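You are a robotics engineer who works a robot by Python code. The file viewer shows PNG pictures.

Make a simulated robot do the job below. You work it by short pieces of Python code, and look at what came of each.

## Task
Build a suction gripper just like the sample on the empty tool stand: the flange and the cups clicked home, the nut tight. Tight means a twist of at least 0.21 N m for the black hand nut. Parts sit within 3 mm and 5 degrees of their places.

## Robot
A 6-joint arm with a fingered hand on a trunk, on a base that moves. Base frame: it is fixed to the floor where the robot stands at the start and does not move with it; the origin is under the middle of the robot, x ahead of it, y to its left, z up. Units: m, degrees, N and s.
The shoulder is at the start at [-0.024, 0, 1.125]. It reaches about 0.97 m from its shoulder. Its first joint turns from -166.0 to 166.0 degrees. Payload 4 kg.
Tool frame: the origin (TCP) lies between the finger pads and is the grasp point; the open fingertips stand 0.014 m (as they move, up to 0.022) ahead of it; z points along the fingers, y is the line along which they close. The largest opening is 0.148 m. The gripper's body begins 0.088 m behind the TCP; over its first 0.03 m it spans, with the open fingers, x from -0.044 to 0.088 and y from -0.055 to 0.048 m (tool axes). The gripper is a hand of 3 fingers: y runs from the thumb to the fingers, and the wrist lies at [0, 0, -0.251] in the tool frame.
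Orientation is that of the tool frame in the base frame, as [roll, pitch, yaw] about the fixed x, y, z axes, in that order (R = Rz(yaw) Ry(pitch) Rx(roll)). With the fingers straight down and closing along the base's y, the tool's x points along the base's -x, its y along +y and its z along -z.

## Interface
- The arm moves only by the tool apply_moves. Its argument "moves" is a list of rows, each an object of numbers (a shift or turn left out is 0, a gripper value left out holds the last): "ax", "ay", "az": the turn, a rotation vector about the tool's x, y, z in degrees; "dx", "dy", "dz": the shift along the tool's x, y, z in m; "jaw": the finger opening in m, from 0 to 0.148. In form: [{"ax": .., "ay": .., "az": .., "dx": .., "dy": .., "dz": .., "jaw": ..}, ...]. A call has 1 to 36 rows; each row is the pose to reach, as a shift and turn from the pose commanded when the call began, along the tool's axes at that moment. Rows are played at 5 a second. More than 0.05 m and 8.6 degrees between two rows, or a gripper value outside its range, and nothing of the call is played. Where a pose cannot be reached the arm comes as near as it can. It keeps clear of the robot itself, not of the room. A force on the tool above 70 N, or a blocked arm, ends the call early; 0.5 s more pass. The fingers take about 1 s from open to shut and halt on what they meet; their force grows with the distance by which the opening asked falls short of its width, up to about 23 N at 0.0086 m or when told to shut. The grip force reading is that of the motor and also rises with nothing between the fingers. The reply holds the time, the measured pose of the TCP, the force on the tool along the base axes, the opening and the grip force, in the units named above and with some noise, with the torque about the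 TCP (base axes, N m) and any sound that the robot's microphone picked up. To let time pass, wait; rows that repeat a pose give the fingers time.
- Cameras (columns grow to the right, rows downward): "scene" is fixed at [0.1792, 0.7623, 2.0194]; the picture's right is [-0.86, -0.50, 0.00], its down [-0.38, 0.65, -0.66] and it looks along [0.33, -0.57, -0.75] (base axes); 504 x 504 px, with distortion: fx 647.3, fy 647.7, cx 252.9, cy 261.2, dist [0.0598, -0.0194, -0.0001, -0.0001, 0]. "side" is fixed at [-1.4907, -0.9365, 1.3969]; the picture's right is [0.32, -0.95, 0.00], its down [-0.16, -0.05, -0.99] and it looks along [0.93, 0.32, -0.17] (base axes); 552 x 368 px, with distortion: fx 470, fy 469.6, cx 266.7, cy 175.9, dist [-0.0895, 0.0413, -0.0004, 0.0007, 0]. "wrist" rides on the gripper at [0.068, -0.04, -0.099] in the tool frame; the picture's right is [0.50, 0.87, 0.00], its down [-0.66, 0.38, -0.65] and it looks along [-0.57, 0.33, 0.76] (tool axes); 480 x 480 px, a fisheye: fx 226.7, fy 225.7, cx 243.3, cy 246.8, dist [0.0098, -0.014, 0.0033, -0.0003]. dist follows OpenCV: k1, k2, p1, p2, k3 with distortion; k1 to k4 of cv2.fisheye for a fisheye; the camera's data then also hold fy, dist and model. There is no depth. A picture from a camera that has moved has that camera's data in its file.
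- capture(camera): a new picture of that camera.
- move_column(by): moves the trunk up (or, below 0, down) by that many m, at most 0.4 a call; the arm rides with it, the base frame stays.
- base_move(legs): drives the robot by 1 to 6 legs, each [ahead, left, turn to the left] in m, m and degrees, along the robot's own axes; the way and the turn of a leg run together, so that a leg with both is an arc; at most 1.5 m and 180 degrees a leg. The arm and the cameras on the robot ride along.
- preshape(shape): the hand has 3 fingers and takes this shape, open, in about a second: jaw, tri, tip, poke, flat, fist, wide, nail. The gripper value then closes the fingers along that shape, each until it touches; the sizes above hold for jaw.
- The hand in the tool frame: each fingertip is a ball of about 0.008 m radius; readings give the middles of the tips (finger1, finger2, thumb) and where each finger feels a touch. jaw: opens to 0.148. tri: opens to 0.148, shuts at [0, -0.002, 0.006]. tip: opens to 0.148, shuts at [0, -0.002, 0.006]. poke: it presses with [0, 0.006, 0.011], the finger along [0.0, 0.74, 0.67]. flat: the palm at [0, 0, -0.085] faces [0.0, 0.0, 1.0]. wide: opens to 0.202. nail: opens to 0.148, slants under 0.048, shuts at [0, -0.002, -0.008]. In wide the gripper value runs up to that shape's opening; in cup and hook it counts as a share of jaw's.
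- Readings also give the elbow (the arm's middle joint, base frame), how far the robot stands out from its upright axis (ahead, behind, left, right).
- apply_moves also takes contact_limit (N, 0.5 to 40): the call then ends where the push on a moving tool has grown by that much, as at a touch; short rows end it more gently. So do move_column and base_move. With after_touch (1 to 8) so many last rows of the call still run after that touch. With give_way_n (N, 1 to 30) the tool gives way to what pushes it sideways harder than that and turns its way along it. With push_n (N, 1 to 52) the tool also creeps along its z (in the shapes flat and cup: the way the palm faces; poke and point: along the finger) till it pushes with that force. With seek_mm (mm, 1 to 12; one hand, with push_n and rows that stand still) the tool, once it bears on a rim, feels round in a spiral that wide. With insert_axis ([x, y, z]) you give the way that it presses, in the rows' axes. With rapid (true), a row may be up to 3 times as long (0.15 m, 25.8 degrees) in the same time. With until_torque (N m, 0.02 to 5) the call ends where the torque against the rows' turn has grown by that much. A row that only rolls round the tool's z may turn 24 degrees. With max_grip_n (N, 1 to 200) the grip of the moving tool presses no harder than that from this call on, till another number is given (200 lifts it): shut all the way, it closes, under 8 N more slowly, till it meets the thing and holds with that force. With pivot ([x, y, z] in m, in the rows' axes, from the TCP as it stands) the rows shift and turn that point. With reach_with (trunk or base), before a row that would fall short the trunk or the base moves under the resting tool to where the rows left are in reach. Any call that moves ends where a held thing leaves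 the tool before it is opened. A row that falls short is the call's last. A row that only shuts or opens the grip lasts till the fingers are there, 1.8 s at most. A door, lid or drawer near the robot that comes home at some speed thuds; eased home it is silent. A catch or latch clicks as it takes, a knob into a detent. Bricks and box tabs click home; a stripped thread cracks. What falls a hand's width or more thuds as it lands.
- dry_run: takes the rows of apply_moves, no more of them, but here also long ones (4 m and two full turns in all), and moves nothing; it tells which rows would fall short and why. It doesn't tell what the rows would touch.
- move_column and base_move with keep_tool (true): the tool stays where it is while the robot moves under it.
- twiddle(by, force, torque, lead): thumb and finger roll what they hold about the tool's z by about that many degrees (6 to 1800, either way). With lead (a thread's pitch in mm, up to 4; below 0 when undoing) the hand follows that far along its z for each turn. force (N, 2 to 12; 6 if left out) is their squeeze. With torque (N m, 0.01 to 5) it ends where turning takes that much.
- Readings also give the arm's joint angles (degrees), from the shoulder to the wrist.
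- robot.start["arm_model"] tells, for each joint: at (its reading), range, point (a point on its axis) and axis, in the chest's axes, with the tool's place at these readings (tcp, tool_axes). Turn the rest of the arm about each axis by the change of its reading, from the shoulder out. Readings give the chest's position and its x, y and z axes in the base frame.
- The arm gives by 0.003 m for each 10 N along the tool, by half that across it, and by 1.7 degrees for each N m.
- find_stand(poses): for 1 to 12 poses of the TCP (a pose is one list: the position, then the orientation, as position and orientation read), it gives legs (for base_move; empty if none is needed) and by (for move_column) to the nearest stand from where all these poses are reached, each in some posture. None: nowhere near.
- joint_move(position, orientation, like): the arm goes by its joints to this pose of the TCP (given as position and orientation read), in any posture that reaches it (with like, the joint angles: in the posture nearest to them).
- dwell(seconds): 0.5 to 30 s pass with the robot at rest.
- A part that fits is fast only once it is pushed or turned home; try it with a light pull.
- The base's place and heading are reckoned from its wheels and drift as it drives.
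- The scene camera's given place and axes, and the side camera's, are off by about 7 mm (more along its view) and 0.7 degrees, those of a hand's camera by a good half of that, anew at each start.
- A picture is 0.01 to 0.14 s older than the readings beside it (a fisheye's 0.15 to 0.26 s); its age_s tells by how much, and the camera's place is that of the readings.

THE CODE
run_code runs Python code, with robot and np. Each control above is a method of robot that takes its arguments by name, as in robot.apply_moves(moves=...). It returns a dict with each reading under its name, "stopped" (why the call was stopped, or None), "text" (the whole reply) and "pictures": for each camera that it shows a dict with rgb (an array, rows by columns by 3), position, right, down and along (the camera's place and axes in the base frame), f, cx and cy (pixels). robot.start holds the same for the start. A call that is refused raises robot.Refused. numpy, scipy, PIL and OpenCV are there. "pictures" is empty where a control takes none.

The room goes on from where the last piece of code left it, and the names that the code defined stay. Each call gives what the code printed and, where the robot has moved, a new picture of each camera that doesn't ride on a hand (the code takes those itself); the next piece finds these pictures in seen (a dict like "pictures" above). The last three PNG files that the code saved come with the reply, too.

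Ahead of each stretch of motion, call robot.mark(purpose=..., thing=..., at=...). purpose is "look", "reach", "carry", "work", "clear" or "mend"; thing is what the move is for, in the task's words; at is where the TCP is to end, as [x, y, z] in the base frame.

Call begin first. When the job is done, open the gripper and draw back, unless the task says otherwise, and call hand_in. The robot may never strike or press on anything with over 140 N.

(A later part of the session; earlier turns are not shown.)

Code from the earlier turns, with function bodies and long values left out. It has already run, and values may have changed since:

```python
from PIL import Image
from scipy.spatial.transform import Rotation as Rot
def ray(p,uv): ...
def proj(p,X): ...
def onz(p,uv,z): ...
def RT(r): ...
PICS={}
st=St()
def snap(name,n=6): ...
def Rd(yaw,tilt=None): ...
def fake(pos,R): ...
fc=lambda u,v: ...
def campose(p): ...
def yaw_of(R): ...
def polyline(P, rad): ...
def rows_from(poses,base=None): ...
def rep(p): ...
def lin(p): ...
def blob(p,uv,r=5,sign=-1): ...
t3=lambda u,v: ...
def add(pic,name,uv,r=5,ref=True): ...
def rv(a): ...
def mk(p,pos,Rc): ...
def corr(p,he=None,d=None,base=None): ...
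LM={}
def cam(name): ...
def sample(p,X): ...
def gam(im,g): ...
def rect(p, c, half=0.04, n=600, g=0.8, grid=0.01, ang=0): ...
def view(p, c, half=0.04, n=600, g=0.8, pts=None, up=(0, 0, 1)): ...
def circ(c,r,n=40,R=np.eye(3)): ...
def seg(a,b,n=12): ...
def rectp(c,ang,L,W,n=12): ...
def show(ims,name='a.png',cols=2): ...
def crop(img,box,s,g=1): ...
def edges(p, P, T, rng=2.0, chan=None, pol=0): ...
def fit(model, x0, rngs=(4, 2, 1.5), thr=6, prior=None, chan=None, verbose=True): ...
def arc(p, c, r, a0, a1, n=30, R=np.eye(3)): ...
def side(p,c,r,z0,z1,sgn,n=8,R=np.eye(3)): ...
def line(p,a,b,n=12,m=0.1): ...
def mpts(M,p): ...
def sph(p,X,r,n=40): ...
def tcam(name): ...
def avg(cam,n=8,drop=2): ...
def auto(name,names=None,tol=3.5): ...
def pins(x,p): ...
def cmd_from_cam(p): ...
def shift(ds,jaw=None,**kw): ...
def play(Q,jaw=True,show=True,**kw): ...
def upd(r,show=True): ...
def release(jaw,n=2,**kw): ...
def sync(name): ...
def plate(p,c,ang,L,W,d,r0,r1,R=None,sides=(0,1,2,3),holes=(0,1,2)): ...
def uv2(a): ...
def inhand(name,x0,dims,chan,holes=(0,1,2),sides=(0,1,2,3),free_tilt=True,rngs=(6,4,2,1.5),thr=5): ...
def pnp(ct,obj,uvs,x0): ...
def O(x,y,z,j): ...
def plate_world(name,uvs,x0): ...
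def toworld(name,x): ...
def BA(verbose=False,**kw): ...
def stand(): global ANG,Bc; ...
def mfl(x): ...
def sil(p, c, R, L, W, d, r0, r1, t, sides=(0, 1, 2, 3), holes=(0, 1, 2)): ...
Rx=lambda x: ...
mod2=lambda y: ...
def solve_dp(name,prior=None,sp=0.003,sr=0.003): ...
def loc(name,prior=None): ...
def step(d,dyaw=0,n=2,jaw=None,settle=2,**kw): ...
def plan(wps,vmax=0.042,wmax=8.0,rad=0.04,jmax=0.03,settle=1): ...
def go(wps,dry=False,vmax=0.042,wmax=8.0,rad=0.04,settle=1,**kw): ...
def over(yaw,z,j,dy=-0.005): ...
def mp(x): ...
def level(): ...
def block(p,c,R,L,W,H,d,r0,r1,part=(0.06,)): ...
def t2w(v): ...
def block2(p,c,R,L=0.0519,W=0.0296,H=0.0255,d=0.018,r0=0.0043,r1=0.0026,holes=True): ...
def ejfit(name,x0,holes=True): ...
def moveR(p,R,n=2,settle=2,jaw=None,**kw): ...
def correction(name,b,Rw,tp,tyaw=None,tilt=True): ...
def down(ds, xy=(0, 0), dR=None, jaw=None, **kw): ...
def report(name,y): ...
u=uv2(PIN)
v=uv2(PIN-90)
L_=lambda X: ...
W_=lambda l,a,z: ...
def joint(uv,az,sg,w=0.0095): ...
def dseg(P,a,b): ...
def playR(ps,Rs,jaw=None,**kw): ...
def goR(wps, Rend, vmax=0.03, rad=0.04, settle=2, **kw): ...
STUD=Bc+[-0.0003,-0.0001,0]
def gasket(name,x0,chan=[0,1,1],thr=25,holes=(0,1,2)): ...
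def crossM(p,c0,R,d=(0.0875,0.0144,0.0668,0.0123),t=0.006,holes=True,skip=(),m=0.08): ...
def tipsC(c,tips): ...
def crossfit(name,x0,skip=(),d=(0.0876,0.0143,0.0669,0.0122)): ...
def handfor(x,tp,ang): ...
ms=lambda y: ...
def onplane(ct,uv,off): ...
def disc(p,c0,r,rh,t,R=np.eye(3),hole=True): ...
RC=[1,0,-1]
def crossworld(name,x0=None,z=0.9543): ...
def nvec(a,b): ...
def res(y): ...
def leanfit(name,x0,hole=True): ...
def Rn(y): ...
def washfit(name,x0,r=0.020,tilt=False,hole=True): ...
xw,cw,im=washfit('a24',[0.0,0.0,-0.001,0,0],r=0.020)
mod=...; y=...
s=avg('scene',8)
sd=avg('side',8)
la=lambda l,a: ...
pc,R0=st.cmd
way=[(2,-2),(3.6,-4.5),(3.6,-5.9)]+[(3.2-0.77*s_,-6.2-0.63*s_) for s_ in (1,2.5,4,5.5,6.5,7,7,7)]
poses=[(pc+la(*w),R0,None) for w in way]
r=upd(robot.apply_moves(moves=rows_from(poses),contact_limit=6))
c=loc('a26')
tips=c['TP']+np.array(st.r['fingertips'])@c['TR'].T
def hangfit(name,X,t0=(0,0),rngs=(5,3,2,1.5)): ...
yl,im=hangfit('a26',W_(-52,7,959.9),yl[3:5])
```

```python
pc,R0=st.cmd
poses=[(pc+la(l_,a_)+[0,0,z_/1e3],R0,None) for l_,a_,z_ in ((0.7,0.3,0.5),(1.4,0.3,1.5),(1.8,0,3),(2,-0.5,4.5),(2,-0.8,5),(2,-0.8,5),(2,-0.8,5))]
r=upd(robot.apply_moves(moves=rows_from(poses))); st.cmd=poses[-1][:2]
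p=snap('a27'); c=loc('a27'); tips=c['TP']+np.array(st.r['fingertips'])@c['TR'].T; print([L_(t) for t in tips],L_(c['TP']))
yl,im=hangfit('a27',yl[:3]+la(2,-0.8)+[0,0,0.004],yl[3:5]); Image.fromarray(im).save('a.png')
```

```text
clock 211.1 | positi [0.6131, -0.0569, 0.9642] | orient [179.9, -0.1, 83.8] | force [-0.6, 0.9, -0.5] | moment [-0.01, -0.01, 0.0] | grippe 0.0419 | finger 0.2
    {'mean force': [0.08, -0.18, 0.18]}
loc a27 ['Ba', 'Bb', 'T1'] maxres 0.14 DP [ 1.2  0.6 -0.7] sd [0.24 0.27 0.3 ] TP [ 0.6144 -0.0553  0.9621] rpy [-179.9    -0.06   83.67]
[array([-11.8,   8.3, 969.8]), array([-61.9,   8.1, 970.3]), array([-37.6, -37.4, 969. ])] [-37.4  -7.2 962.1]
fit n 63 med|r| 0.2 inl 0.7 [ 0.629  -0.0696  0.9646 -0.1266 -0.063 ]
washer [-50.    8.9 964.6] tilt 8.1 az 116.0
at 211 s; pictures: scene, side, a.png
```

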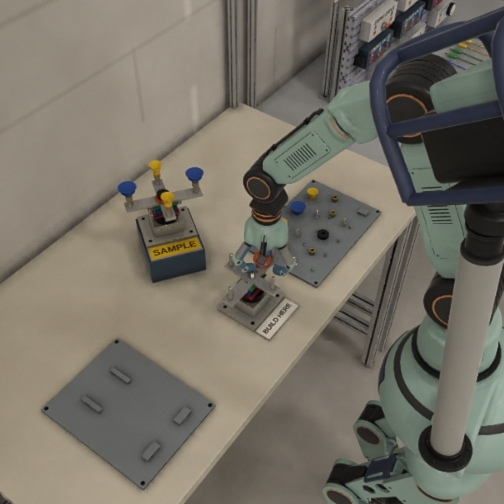

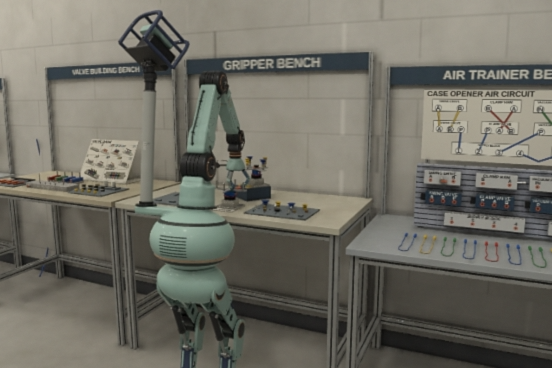

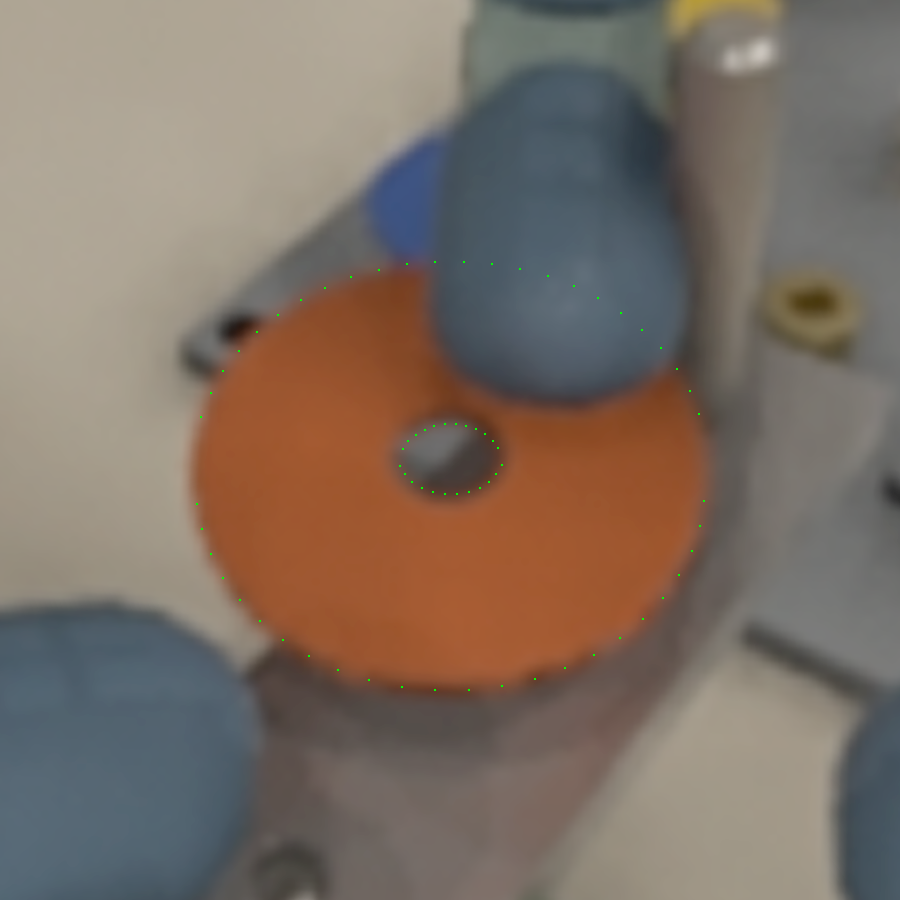

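```python
robot.mark(purpose='carry',thing='orange washer',at=[0.606,-0.02,0.978])
def partpath(cen,n,way,rots,settle=3):
    # way: list of part-centre positions; rots: list of world rotations applied to the present pose
    pc,R0=st.cmd; d=c['TP']-cen; o=pc-c['TP']
    ps=[w+Rr@d+o for w,Rr in zip(way,rots)]; Rs=[Rr@R0 for Rr in rots]
    return ps+[ps[-1]]*settle,Rs+[Rs[-1]]*settle
n=rv([yl[3],yl[4],0])[:,2]; Rz_=rv([0,0,np.radians(33)]); n2=Rz_@n; ax=np.cross(n2,[0,0,1]); Rt=rv(ax/np.linalg.norm(ax)*np.arccos(n2[2]))@Rz_
a_=Rot.from_matrix(Rt).as_rotvec()
way=[W_(*w) for w in ((-49.5,8.5,966),(-48.5,7.5,969.5),(-47,6,974),(-44.5,5,977.5),(-40,4,979.5),(-33,3,980),(-25,2,980),(-17,1.2,980),(-10,0.6,979.5),(-4.5,0.2,979),(-1.2,0,978),(0,0,977.5))]
ks=[0,0,0,0.03,0.12,0.26,0.42,0.58,0.74,0.88,0.97,1]
ps,Rs=partpath(yl[:3],n,way,[rv(a_*k) for k in ks])
r=playR(ps,Rs)
p=snap('a28'); c=loc('a28'); tips=c['TP']+np.array(st.r['fingertips'])@c['TR'].T; print([L_(t) for t in tips],L_(c['TP']))
yl,im=hangfit('a28',W_(0,0,977.5)); y2,i2=crossworld('a28'); show([im,i2])
```

```text
clock 214.2 | positi [0.6045, -0.0148, 0.9801] | orient [-175.5, -6.8, 116.3] | force [0.1, -0.2, -0.5] | moment [-0.01, 0.02, 0.01] | grippe 0.0419 | finger 0.2
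    {'mean force': [-0.06, -0.04, 0.16]}
loc a28 ['Ba', 'Bb', 'Sa', 'T1', 'T4'] maxres 0.23 DP [ 0.6 -0.2 -1.4] sd [0.18 0.26 0.32] TP [ 0.6055 -0.0147  0.9786] rpy [-175.71   -7.01  116.41]
[array([ 31.3, -20.3, 988.2]), array([-10.6,   6.6, 982.6]), array([-15.2, -44.6, 987.6])] [  2.  -20.4 978.6]
fit n 59 med|r| 0.2 inl 0.81 [ 0.6259 -0.0184  0.9778 -0.007   0.0051]
washer [  0.5   0.3 977.8] tilt 0.5 az 54.0
fit n 109 med|r| 0.4 inl 0.58 [ 0.6258 -0.0187  1.4513]
a28 cross - stud mm [0.49 0.27] 83.15
at 214 s; pictures: scene, side, a.png
```

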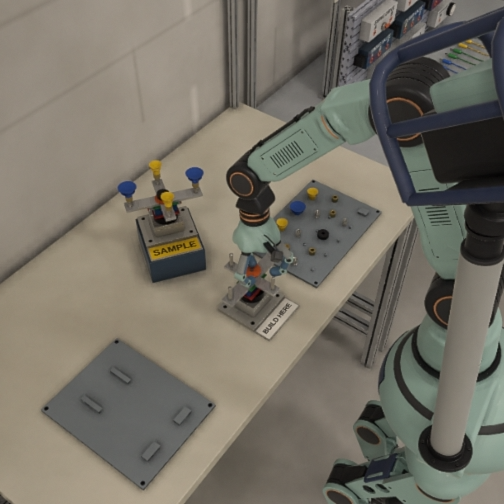

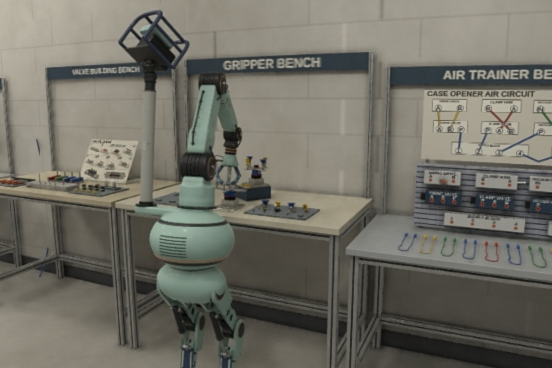

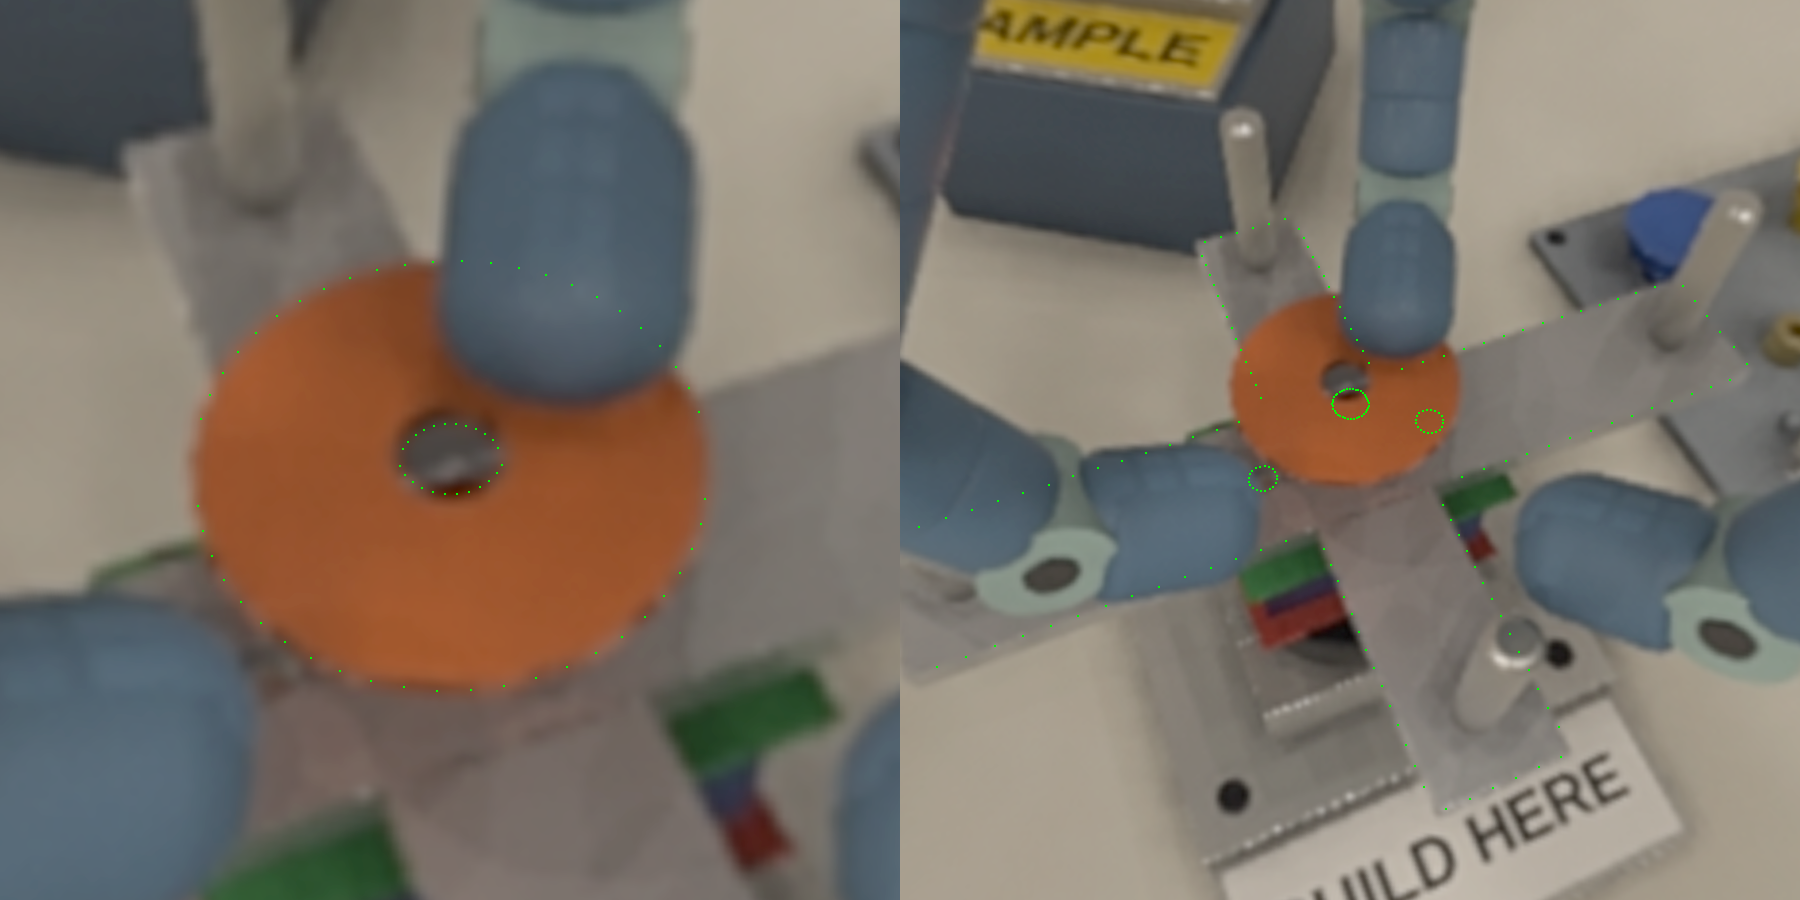

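```python
d_=la(-0.4,-0.1)
r=down([0.0015,0.003,0.004,0.004,0.004,0.004],xy=d_[:2])
p=snap('a29',10); c=loc('a29')
yl,im=hangfit('a29',yl[:3]+d_+[0,0,-0.004],yl[3:5]); y2,i2=crossworld('a29')
def holeview(name,y):
    c=cam(name); return [view(c,y[:3],0.01,600,0.55,np.vstack([circ([*STUD[:2],0.9707],0.0033,24),circ(y[:3],0.0042,24)])),view(c,y[:3],0.01,600,0.55)]
show(holeview('a29',yl))
```

```text
clock 215.5 | positi [0.6042, -0.0165, 0.9756] | orient [-175.5, -6.8, 116.3] | force [0.1, -0.5, -0.4] | moment [0.02, 0.01, 0.01] | grippe 0.0419 | finger 0.2
    {'mean force': [0.08, 0.11, -0.07]}
loc a29 ['Ba', 'Bb', 'Sa', 'T1', 'T4'] maxres 0.31 DP [-0.3  0.1  0.8] sd [0.17 0.26 0.32] TP [ 0.6045 -0.0151  0.9742] rpy [-175.69   -7.    116.4 ]
fit n 59 med|r| 0.22 inl 0.71 [ 0.6248 -0.0187  0.9736 -0.0076  0.0092]
washer [  0.1  -0.8 973.6] tilt 0.7 az 39.0
fit n 109 med|r| 0.39 inl 0.61 [ 0.6258 -0.0184  1.4546]
a29 cross - stud mm [0.51 0.56] 83.34
at 216 s; pictures: scene, side, a.png
```

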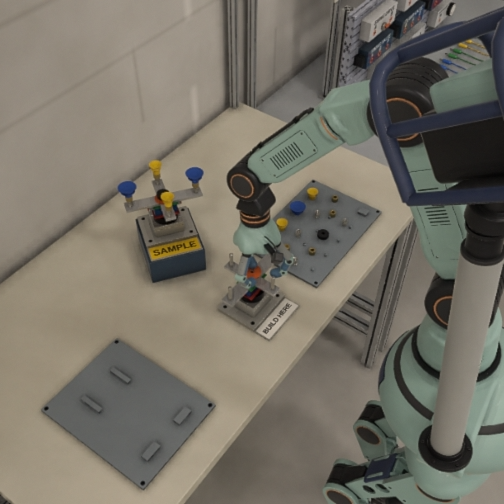

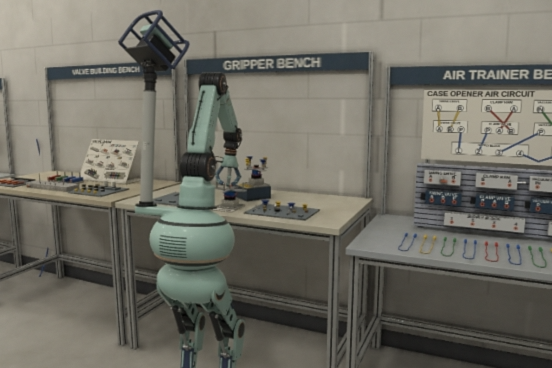

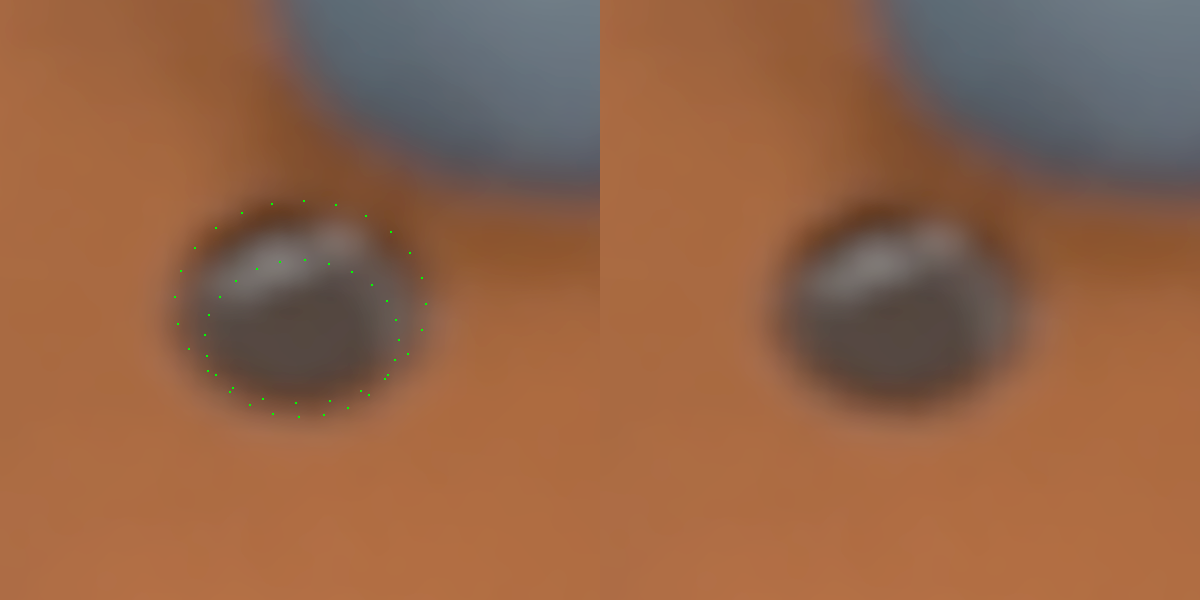

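```python
d_=la(0.15,0.85)
r=down([0,0.0004,0.0009,0.0009,0.0009],xy=d_[:2])
p=snap('a30',10); c=loc('a30')
yl,im=hangfit('a30',yl[:3]+d_+[0,0,-0.001],yl[3:5])
show(holeview('a30',yl))
```

```text
clock 216.6 | positi [0.6052, -0.0164, 0.975] | orient [-175.5, -6.8, 116.3] | force [0.4, -0.1, 0.6] | moment [0.02, -0.02, 0.01] | grippe 0.0419 | finger 0.1
    {'mean force': [0.12, 0.06, 0.07]}
loc a30 ['Ba', 'Bb', 'Sa', 'T1', 'T4'] maxres 0.23 DP [-0.1  0.  -1.6] sd [0.18 0.25 0.33] TP [ 0.6062 -0.0152  0.9728] rpy [-175.63   -6.89  116.34]
fit n 59 med|r| 0.27 inl 0.8 [ 0.6266 -0.0189  0.9721 -0.0213  0.0092]
washer [  0.1   1.  972.1] tilt 1.3 az 67.0
at 217 s; pictures: scene, side, a.png
```

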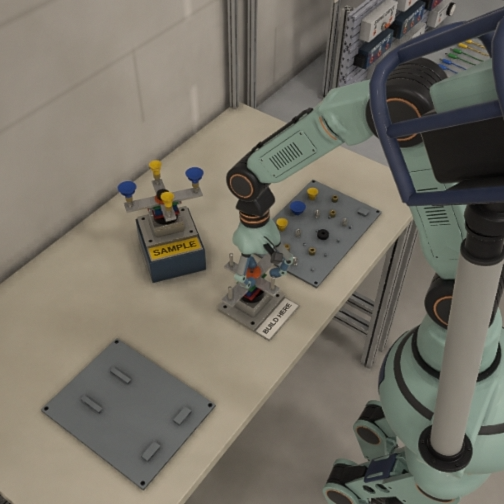

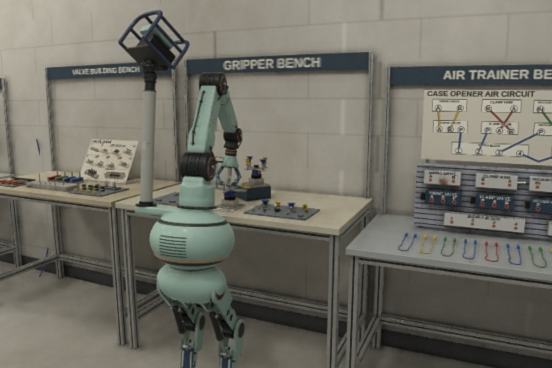

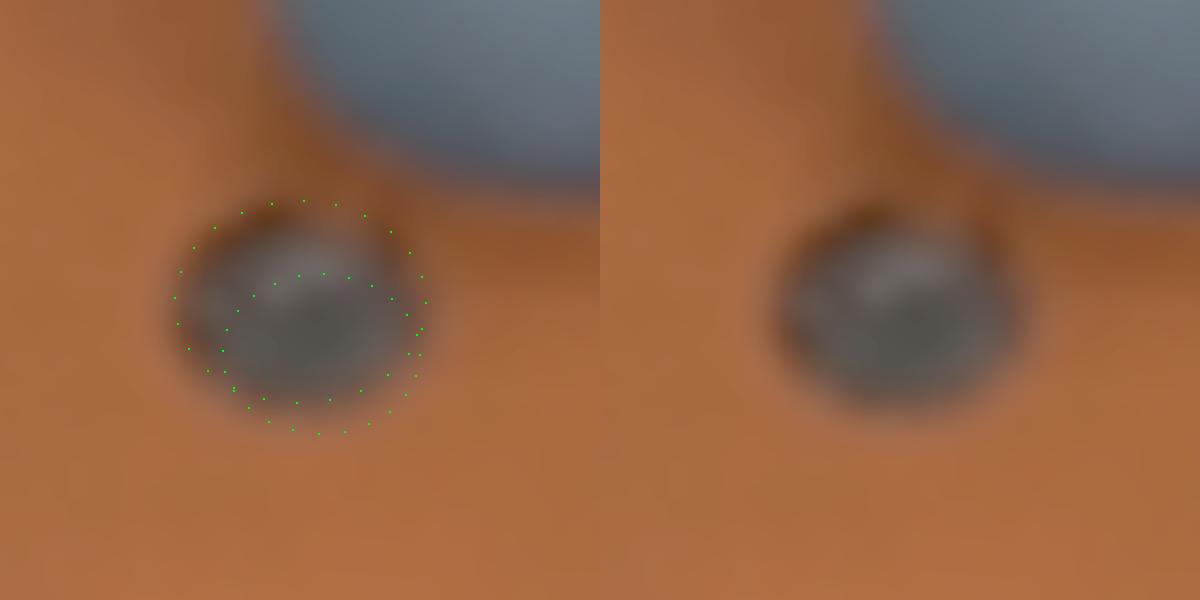

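```python
pc,R0=st.cmd
poses=[(pc+la(0,a_)+[0,0,-z_/1e3],R0,None) for a_,z_ in ((-0.15,0.1),(-0.3,0.2),(-0.45,0.3),(-0.6,0.5),(-0.6,0.8),(-0.6,1.0),(-0.6,1.0),(-0.6,1.0))]
r=upd(robot.apply_moves(moves=rows_from(poses))); st.cmd=poses[-1][:2]
p=snap('a31',10); c=loc('a31')
yl,im=hangfit('a31',yl[:3]+la(0,-0.6)+[0,0,-0.001],yl[3:5])
show(holeview('a31',yl)); Image.fromarray(im).save('b.png')
```

```text
clock 218.3 | positi [0.6053, -0.0151, 0.9727] | orient [-175.5, -6.8, 116.3] | force [0.7, 0.6, 0.0] | moment [0.03, -0.01, -0.01] | grippe 0.0419 | finger 0.1
    {'mean force': [-0.07, 0.39, 0.04]}
loc a31 ['Ba', 'Bb', 'Sa', 'T1', 'T4'] maxres 0.33 DP [ 0.7 -0.5 -0.5] sd [0.18 0.25 0.32] TP [ 0.6057 -0.0146  0.9719] rpy [-175.67   -6.99  116.35]
fit n 59 med|r| 0.2 inl 0.81 [ 0.626  -0.0182  0.9712 -0.0114  0.009 ]
washer [  0.7   0.4 971.2] tilt 0.8 az 52.0
at 218 s; pictures: scene, side, a.png, b.png
```

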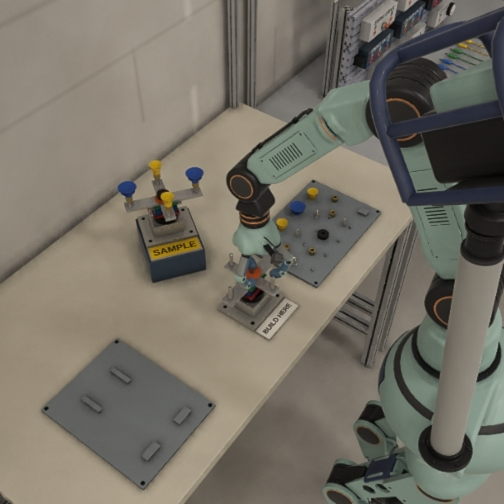

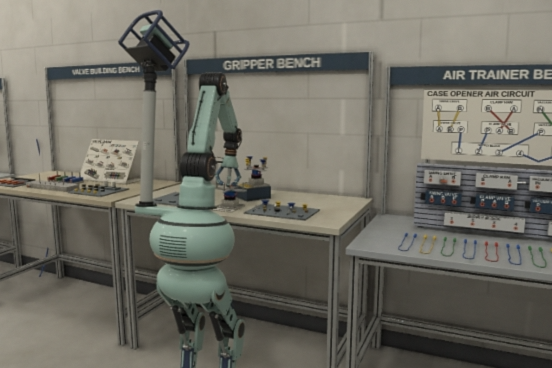

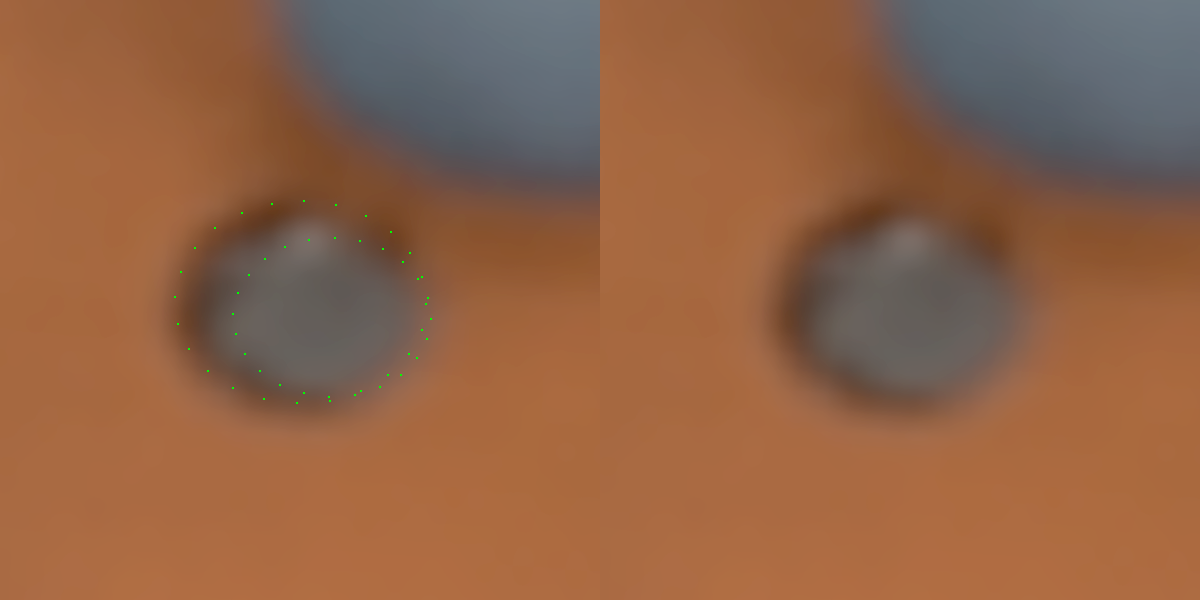

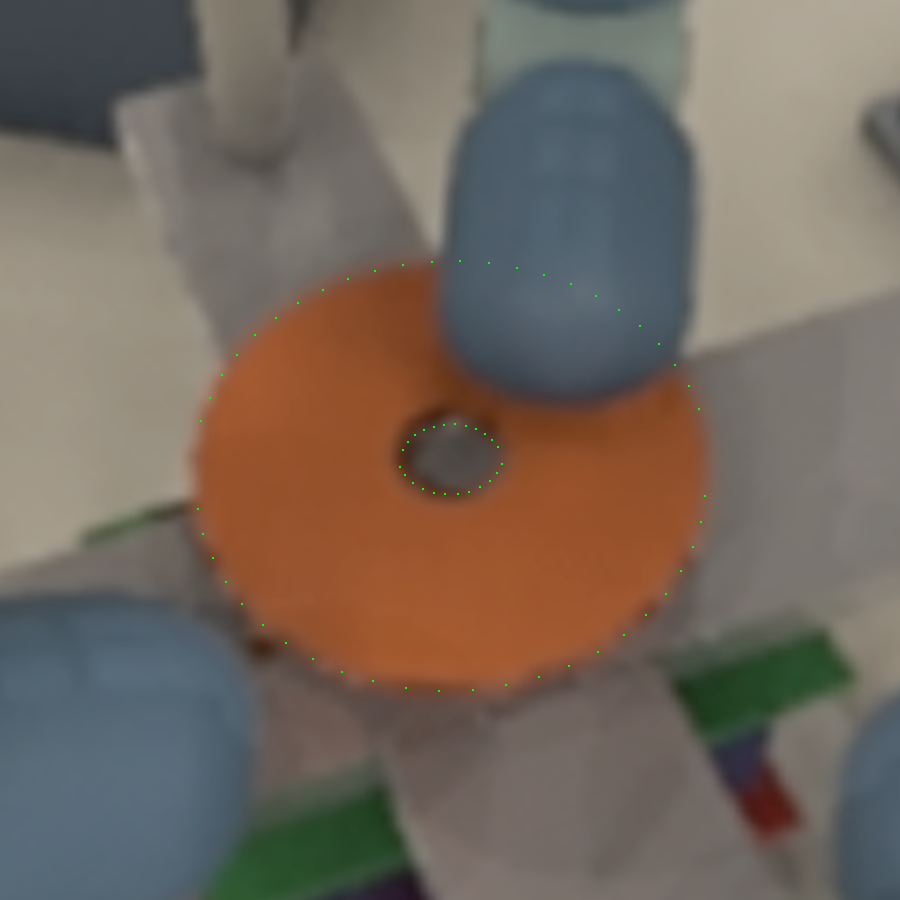

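```python
d_=la(-0.35,-0.15)
r=down([0.0003,0.0008,0.0014,0.002,0.0027,0.003,0.003,0.003],xy=d_[:2])
p=snap('a32',8); c=loc('a32')
yl,im=hangfit('a32',yl[:3]+d_+[0,0,-0.003],yl[3:5])
Image.fromarray(im).save('a.png')
```

```text
clock 220.0 | positi [0.6047, -0.0159, 0.9703] | orient [-175.5, -6.8, 116.3] | force [0.8, -0.4, -0.2] | moment [-0.01, 0.01, -0.02] | grippe 0.0419 | finger 0.1
    {'mean force': [0.45, -0.66, 0.08]}
loc a32 ['Ba', 'Bb', 'Sa', 'T1', 'T4'] maxres 0.23 DP [ 0.9 -0.6 -0.6] sd [0.17 0.23 0.31] TP [ 0.6056 -0.0155  0.9686] rpy [-175.69   -7.03  116.39]
fit n 52 med|r| 0.2 inl 0.75 [ 0.626  -0.0192  0.9677 -0.001   0.0058]
washer [ -0.2   0.4 967.7] tilt 0.3 az 10.0
at 220 s; pictures: scene, side, a.png
```

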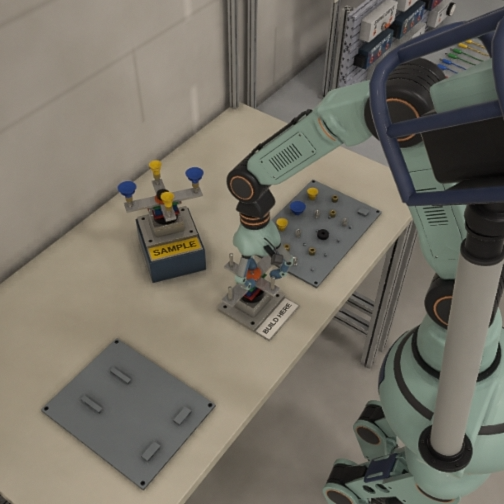

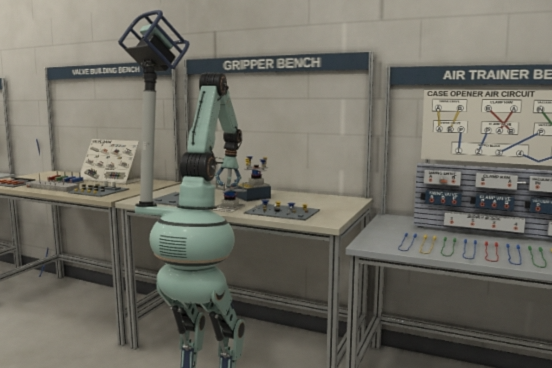

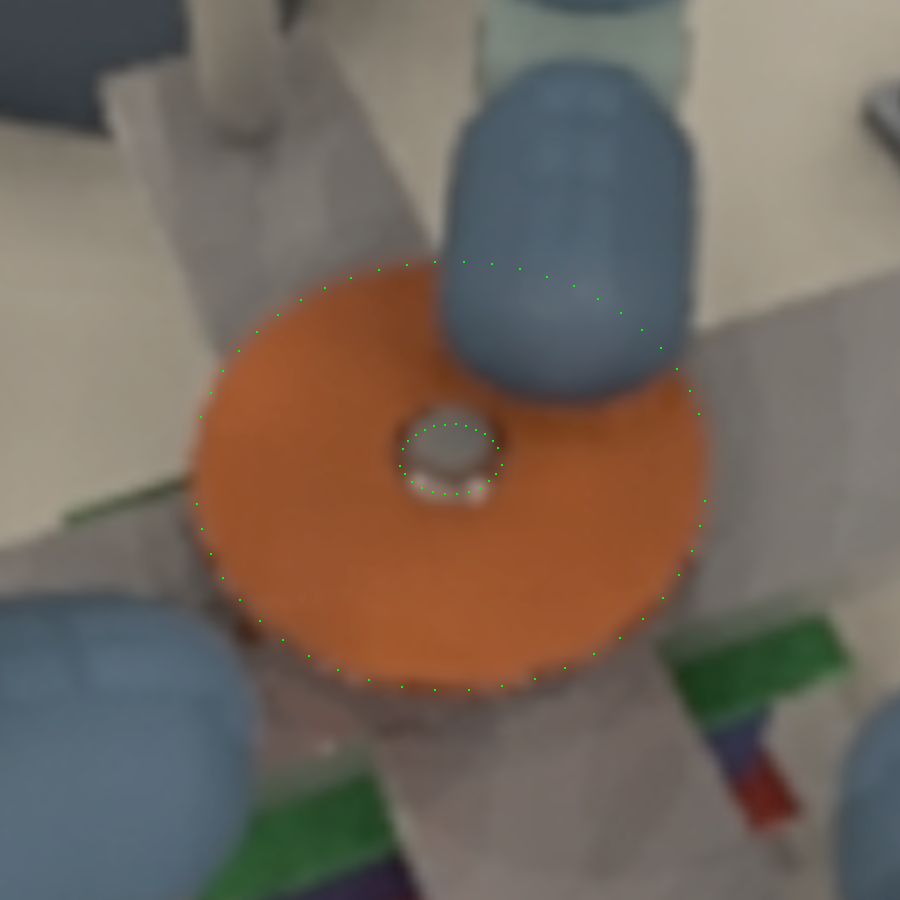

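```python
pc,R0=st.cmd; o=la(-0.857,0.515)
seq=[(0.2,1.5),(0.5,3.5),(0.8,5.5),(1.2,7),(2.5,8),(5,8.2),(8,8.2),(11,8.2),(14,8.2),(17,8.2),(18.5,8.2),(18.5,8.2),(18.5,8.2),(18.5,8.2)]
poses=[(pc+o*s_+[0,0,-z_/1e3],R0,None) for s_,z_ in seq]
r=upd(robot.apply_moves(moves=rows_from(poses),contact_limit=6)); st.cmd=RT(r) if r['stopped'] else poses[-1][:2]
p=snap('a33',8); c=loc('a33'); tips=c['TP']+np.array(st.r['fingertips'])@c['TR'].T; print([L_(t) for t in tips])
Image.fromarray(view(c,W_(0,0,958),0.04,900,0.7,circ(W_(0,0,956.4),0.02))).save('a.png')
```

```text
clock 223.0 | positi [0.6134, -0.0335, 0.9629] | orient [-175.5, -6.8, 116.3] | force [1.1, 0.4, 0.2] | moment [0.0, -0.02, -0.01] | grippe 0.0419 | finger 0.0
    {'mean force': [0.03, -0.12, 0.34]}
loc a33 ['Ba', 'Bb', 'Sa', 'T4'] maxres 0.07 DP [-1.1 -0.6 -0.3] sd [0.15 0.24 0.24] TP [ 0.6131 -0.0322  0.9609] rpy [-175.69   -6.99  116.33]
[array([ 14.8, -10.9, 970.5]), array([-27.2,  15.9, 964.9]), array([-31.7, -35.3, 969.9])]
at 223 s; pictures: scene, side, a.png
```

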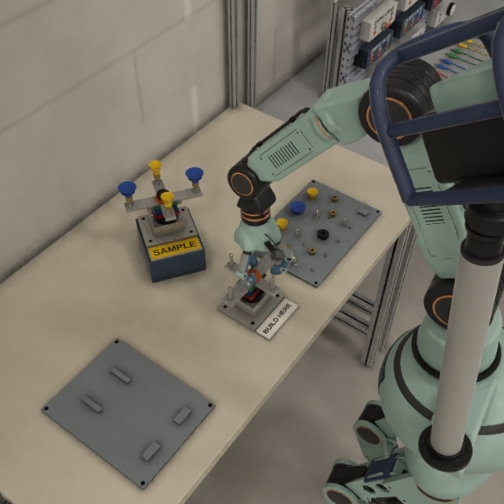

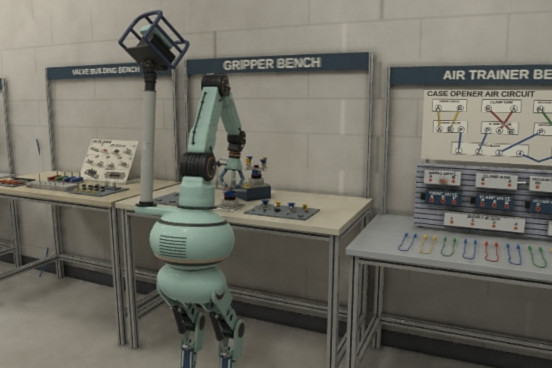

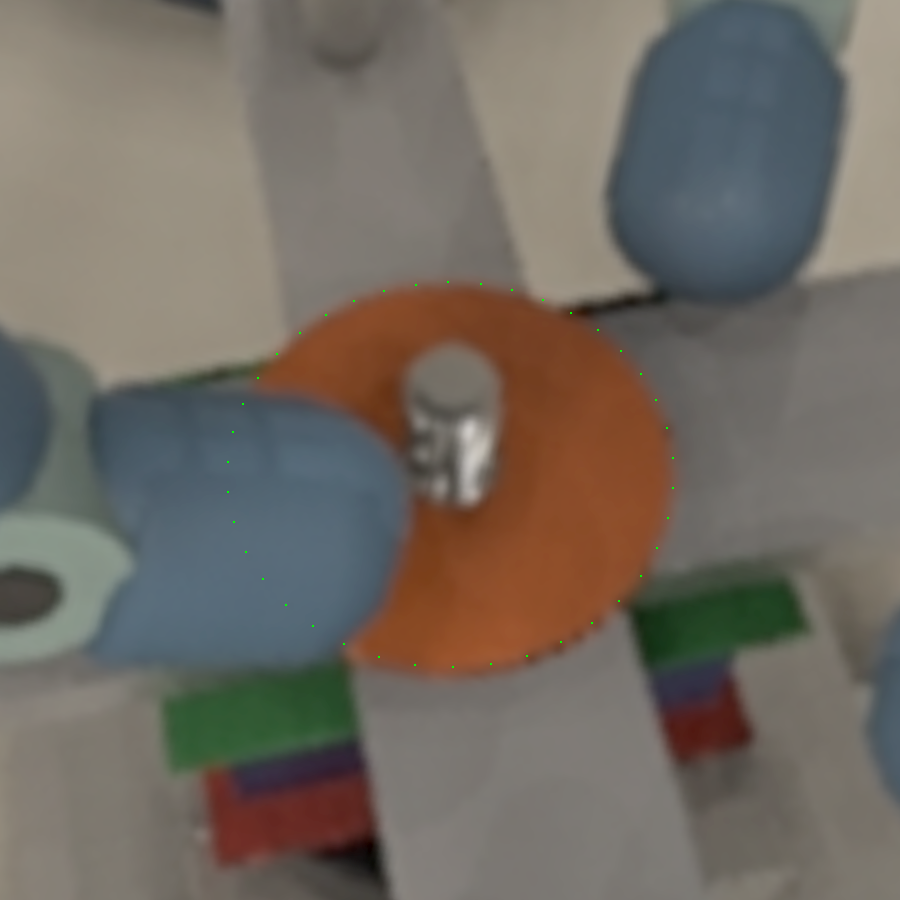

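```python
NUT=np.array([0.5745,-0.2815,0.882])
names=['a1','a2','e1','e2','w1','a16','a24','a27']
show([view(cam(n),NUT-[0,0,0.005],0.025,450,0.5,circ(NUT,0.013)) for n in names],cols=4)
SM=np.mean([LM[k] for k in ('Sa','Sb','Sc','Sd')],0); print(SM)
cand=[]
for n in PICS:
    if n=='S0': continue
    cc=cam(n); X=np.r_[SM[:2],1.033]; uv=proj(cc,X); D=np.linalg.norm(X-cc['position'])
    if np.hypot(uv[0]-243,uv[1]-247)<232 and D<0.45: cand.append((round(D,3),n,uv.round(0).tolist()))
print(sorted(cand))
```

```text
[ 0.8823 -0.0668  0.9414]
[(np.float64(0.282), 'w2', [179.0, 333.0]), (np.float64(0.312), 'c9', [390.0, 388.0]), (np.float64(0.313), 'c8', [389.0, 388.0]), (np.float64(0.315), 'c6', [382.0, 372.0]), (np.float64(0.315), 'c7', [385.0, 375.0]), (np.float64(0.328), 'r18', [128.0, 402.0]), (np.float64(0.329), 'a33', [338.0, 435.0]), (np.float64(0.33), 'g6', [118.0, 391.0]), (np.float64(0.33), 'r15', [142.0, 419.0]), (np.float64(0.331), 'r16', [142.0, 419.0]), (np.float64(0.331), 'r17', [145.0, 404.0]), (np.float64(0.332), 'a4', [328.0, 400.0]), (np.float64(0.332), 'g4', [144.0, 400.0]), (np.float64(0.332), 'g5', [144.0, 400.0]), (np.float64(0.332), 'r13', [146.0, 399.0]), (np.float64(0.333), 'g21', [327.0, 415.0]), (np.float64(0.333), 'r14', [144.0, 398.0]), (np.float64(0.334), 'a10', [328.0, 406.0]), (np.float64(0.334), 'a5', [328.0, 402.0]), (np.float64(0.334), 'a6', [328.0, 405.0]), (np.float64(0.334), 'a7', [328.0, 405.0]), (np.float64(0.334), 'a8', [328.0, 405.0]), (np.float64(0.334), 'a9', [328.0, 406.0]), (np.float64(0.334), 'g14', [323.0, 411.0]), (np.float64(0.334), 'g17', [327.0, 418.0]), (np.float64(0.334), 'g3', [143.0, 396.0]), (np.float64(0.334), 'r12', [143.0, 390.0]), (np.float64(0.335), 'g15', [326.0, 407.0]), (np.float64(0.335), 'g18', [327.0, 421.0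]), (np.float64(0.335), 'g19', [329.0, 423.0]), (np.float64(0.335), 'g20', [330.0, 423.0]), (np.float64(0.336), 'g16', [326.0, 407.0]), (np.float64(0.341), 'a30', [326.0, 431.0]), (np.float64(0.341), 'a32', [326.0, 434.0]), (np.float64(0.342), 'a31', [325.0, 432.0]), (np.float64(0.343), 'a28', [325.0, 427.0]), (np.float64(0.343), 'a29', [326.0, 430.0]), (np.float64(0.348), 'a12', [334.0, 402.0]), (np.float64(0.348), 'e6', [233.0, 432.0]), (np.float64(0.349), 'a11', [333.0, 397.0]), (np.float64(0.35), 'e5', [229.0, 406.0]), (np.float64(0.351), 'a15', [346.0, 404.0]), (np.float64(0.352), 'a13', [342.0, 402.0]), (np.float64(0.352), 'a14', [342.0, 402.0]), (np.float64(0.352), 'e3', [240.0, 399.0]), (np.float64(0.352), 'e4', [234.0, 398.0]), (np.float64(0.42), 'g7', [242.0, 415.0]), (np.float64(0.42), 'g8', [241.0, 415.0])]
at 223 s; pictures: a.png
```

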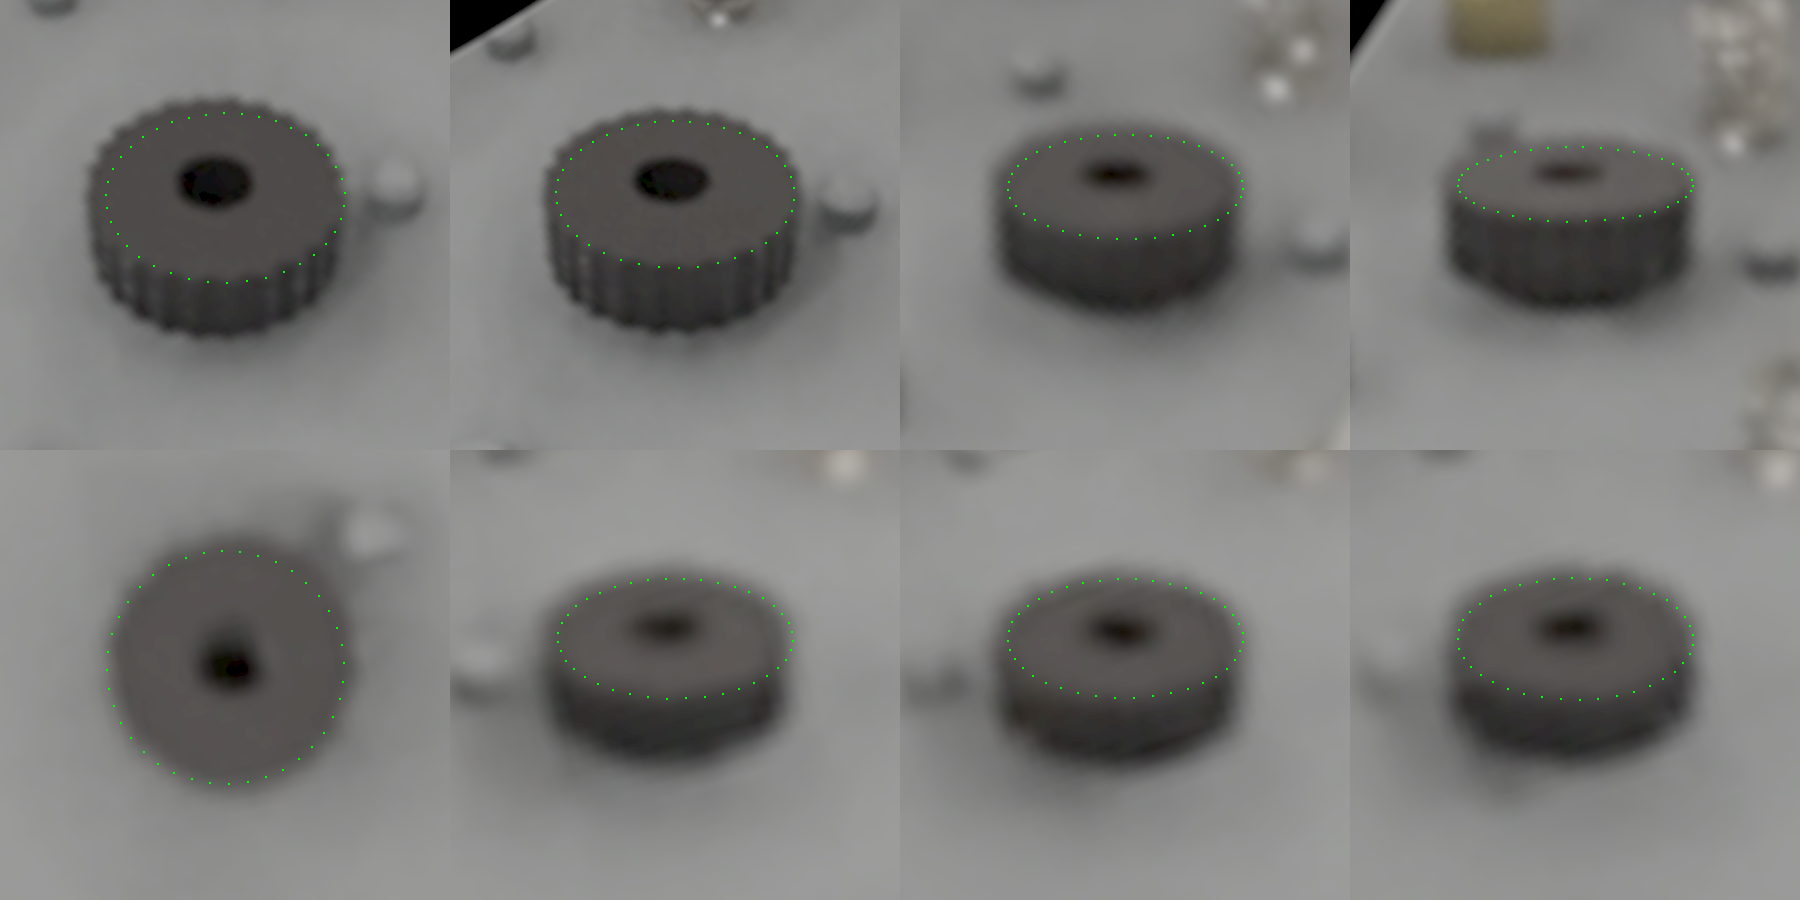

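```python
def cyl(p,c0,r,h,R=np.eye(3),rh=None,top=True):
    c0=np.array(c0,float); n=R[:,2]
    M=[arc(p,c0,r,105,255,20,R),arc(p,c0-n*h,r,-75,75,20,R),side(p,c0,r,-h*0.85,-h*0.15,1,5,R),side(p,c0,r,-h*0.85,-h*0.15,-1,5,R)]
    if top: M.append(arc(p,c0,r,-70,70,16,R))
    if rh: M.append(arc(p,c0,rh,0,345,20,R))
    return M
ns=['a1','a2','e1','e2','w1','a16','a24','a27']; cs=[cam(n) for n in ns]
def mod(y):
    M=[]
    for i,cc in enumerate(cs): M+=cyl(cc,y[:3]+(np.r_[y[6:9]] if i<2 else 0),y[3],y[4],rh=y[5] if i<2 else None)
    return M
y=fit(mod,[0.5750,-0.2810,0.8828,0.0135,0.0095,0.004,0,0,0],rngs=(2.5,1.5,1.2),thr=5,prior=lambda y:y[6:9]/0.001); print((y*1e3).round(2)); yn=y
show([view(cc,y[:3]-[0,0,0.005],0.025,450,0.5,mpts(mod(y),cc)) for cc in cs],cols=4)
X=np.r_[SM[:2],1.04]
show([view(cam('w2'),X,0.11,900,0.7),view(cam('r18'),X,0.11,900,0.7),view(cam('c6'),X,0.11,900,0.7),view(cam('e3'),X,0.11,900,0.7)],'b.png')
```

```text
fit n 541 med|r| 0.25 inl 0.78 [ 0.5751 -0.2817  0.8826  0.0139  0.0095  0.0042 -0.0005  0.001   0.0001]
[ 575.12 -281.74  882.64   13.9     9.55    4.16   -0.5     1.02    0.14]
at 223 s; pictures: a.png, b.png
```

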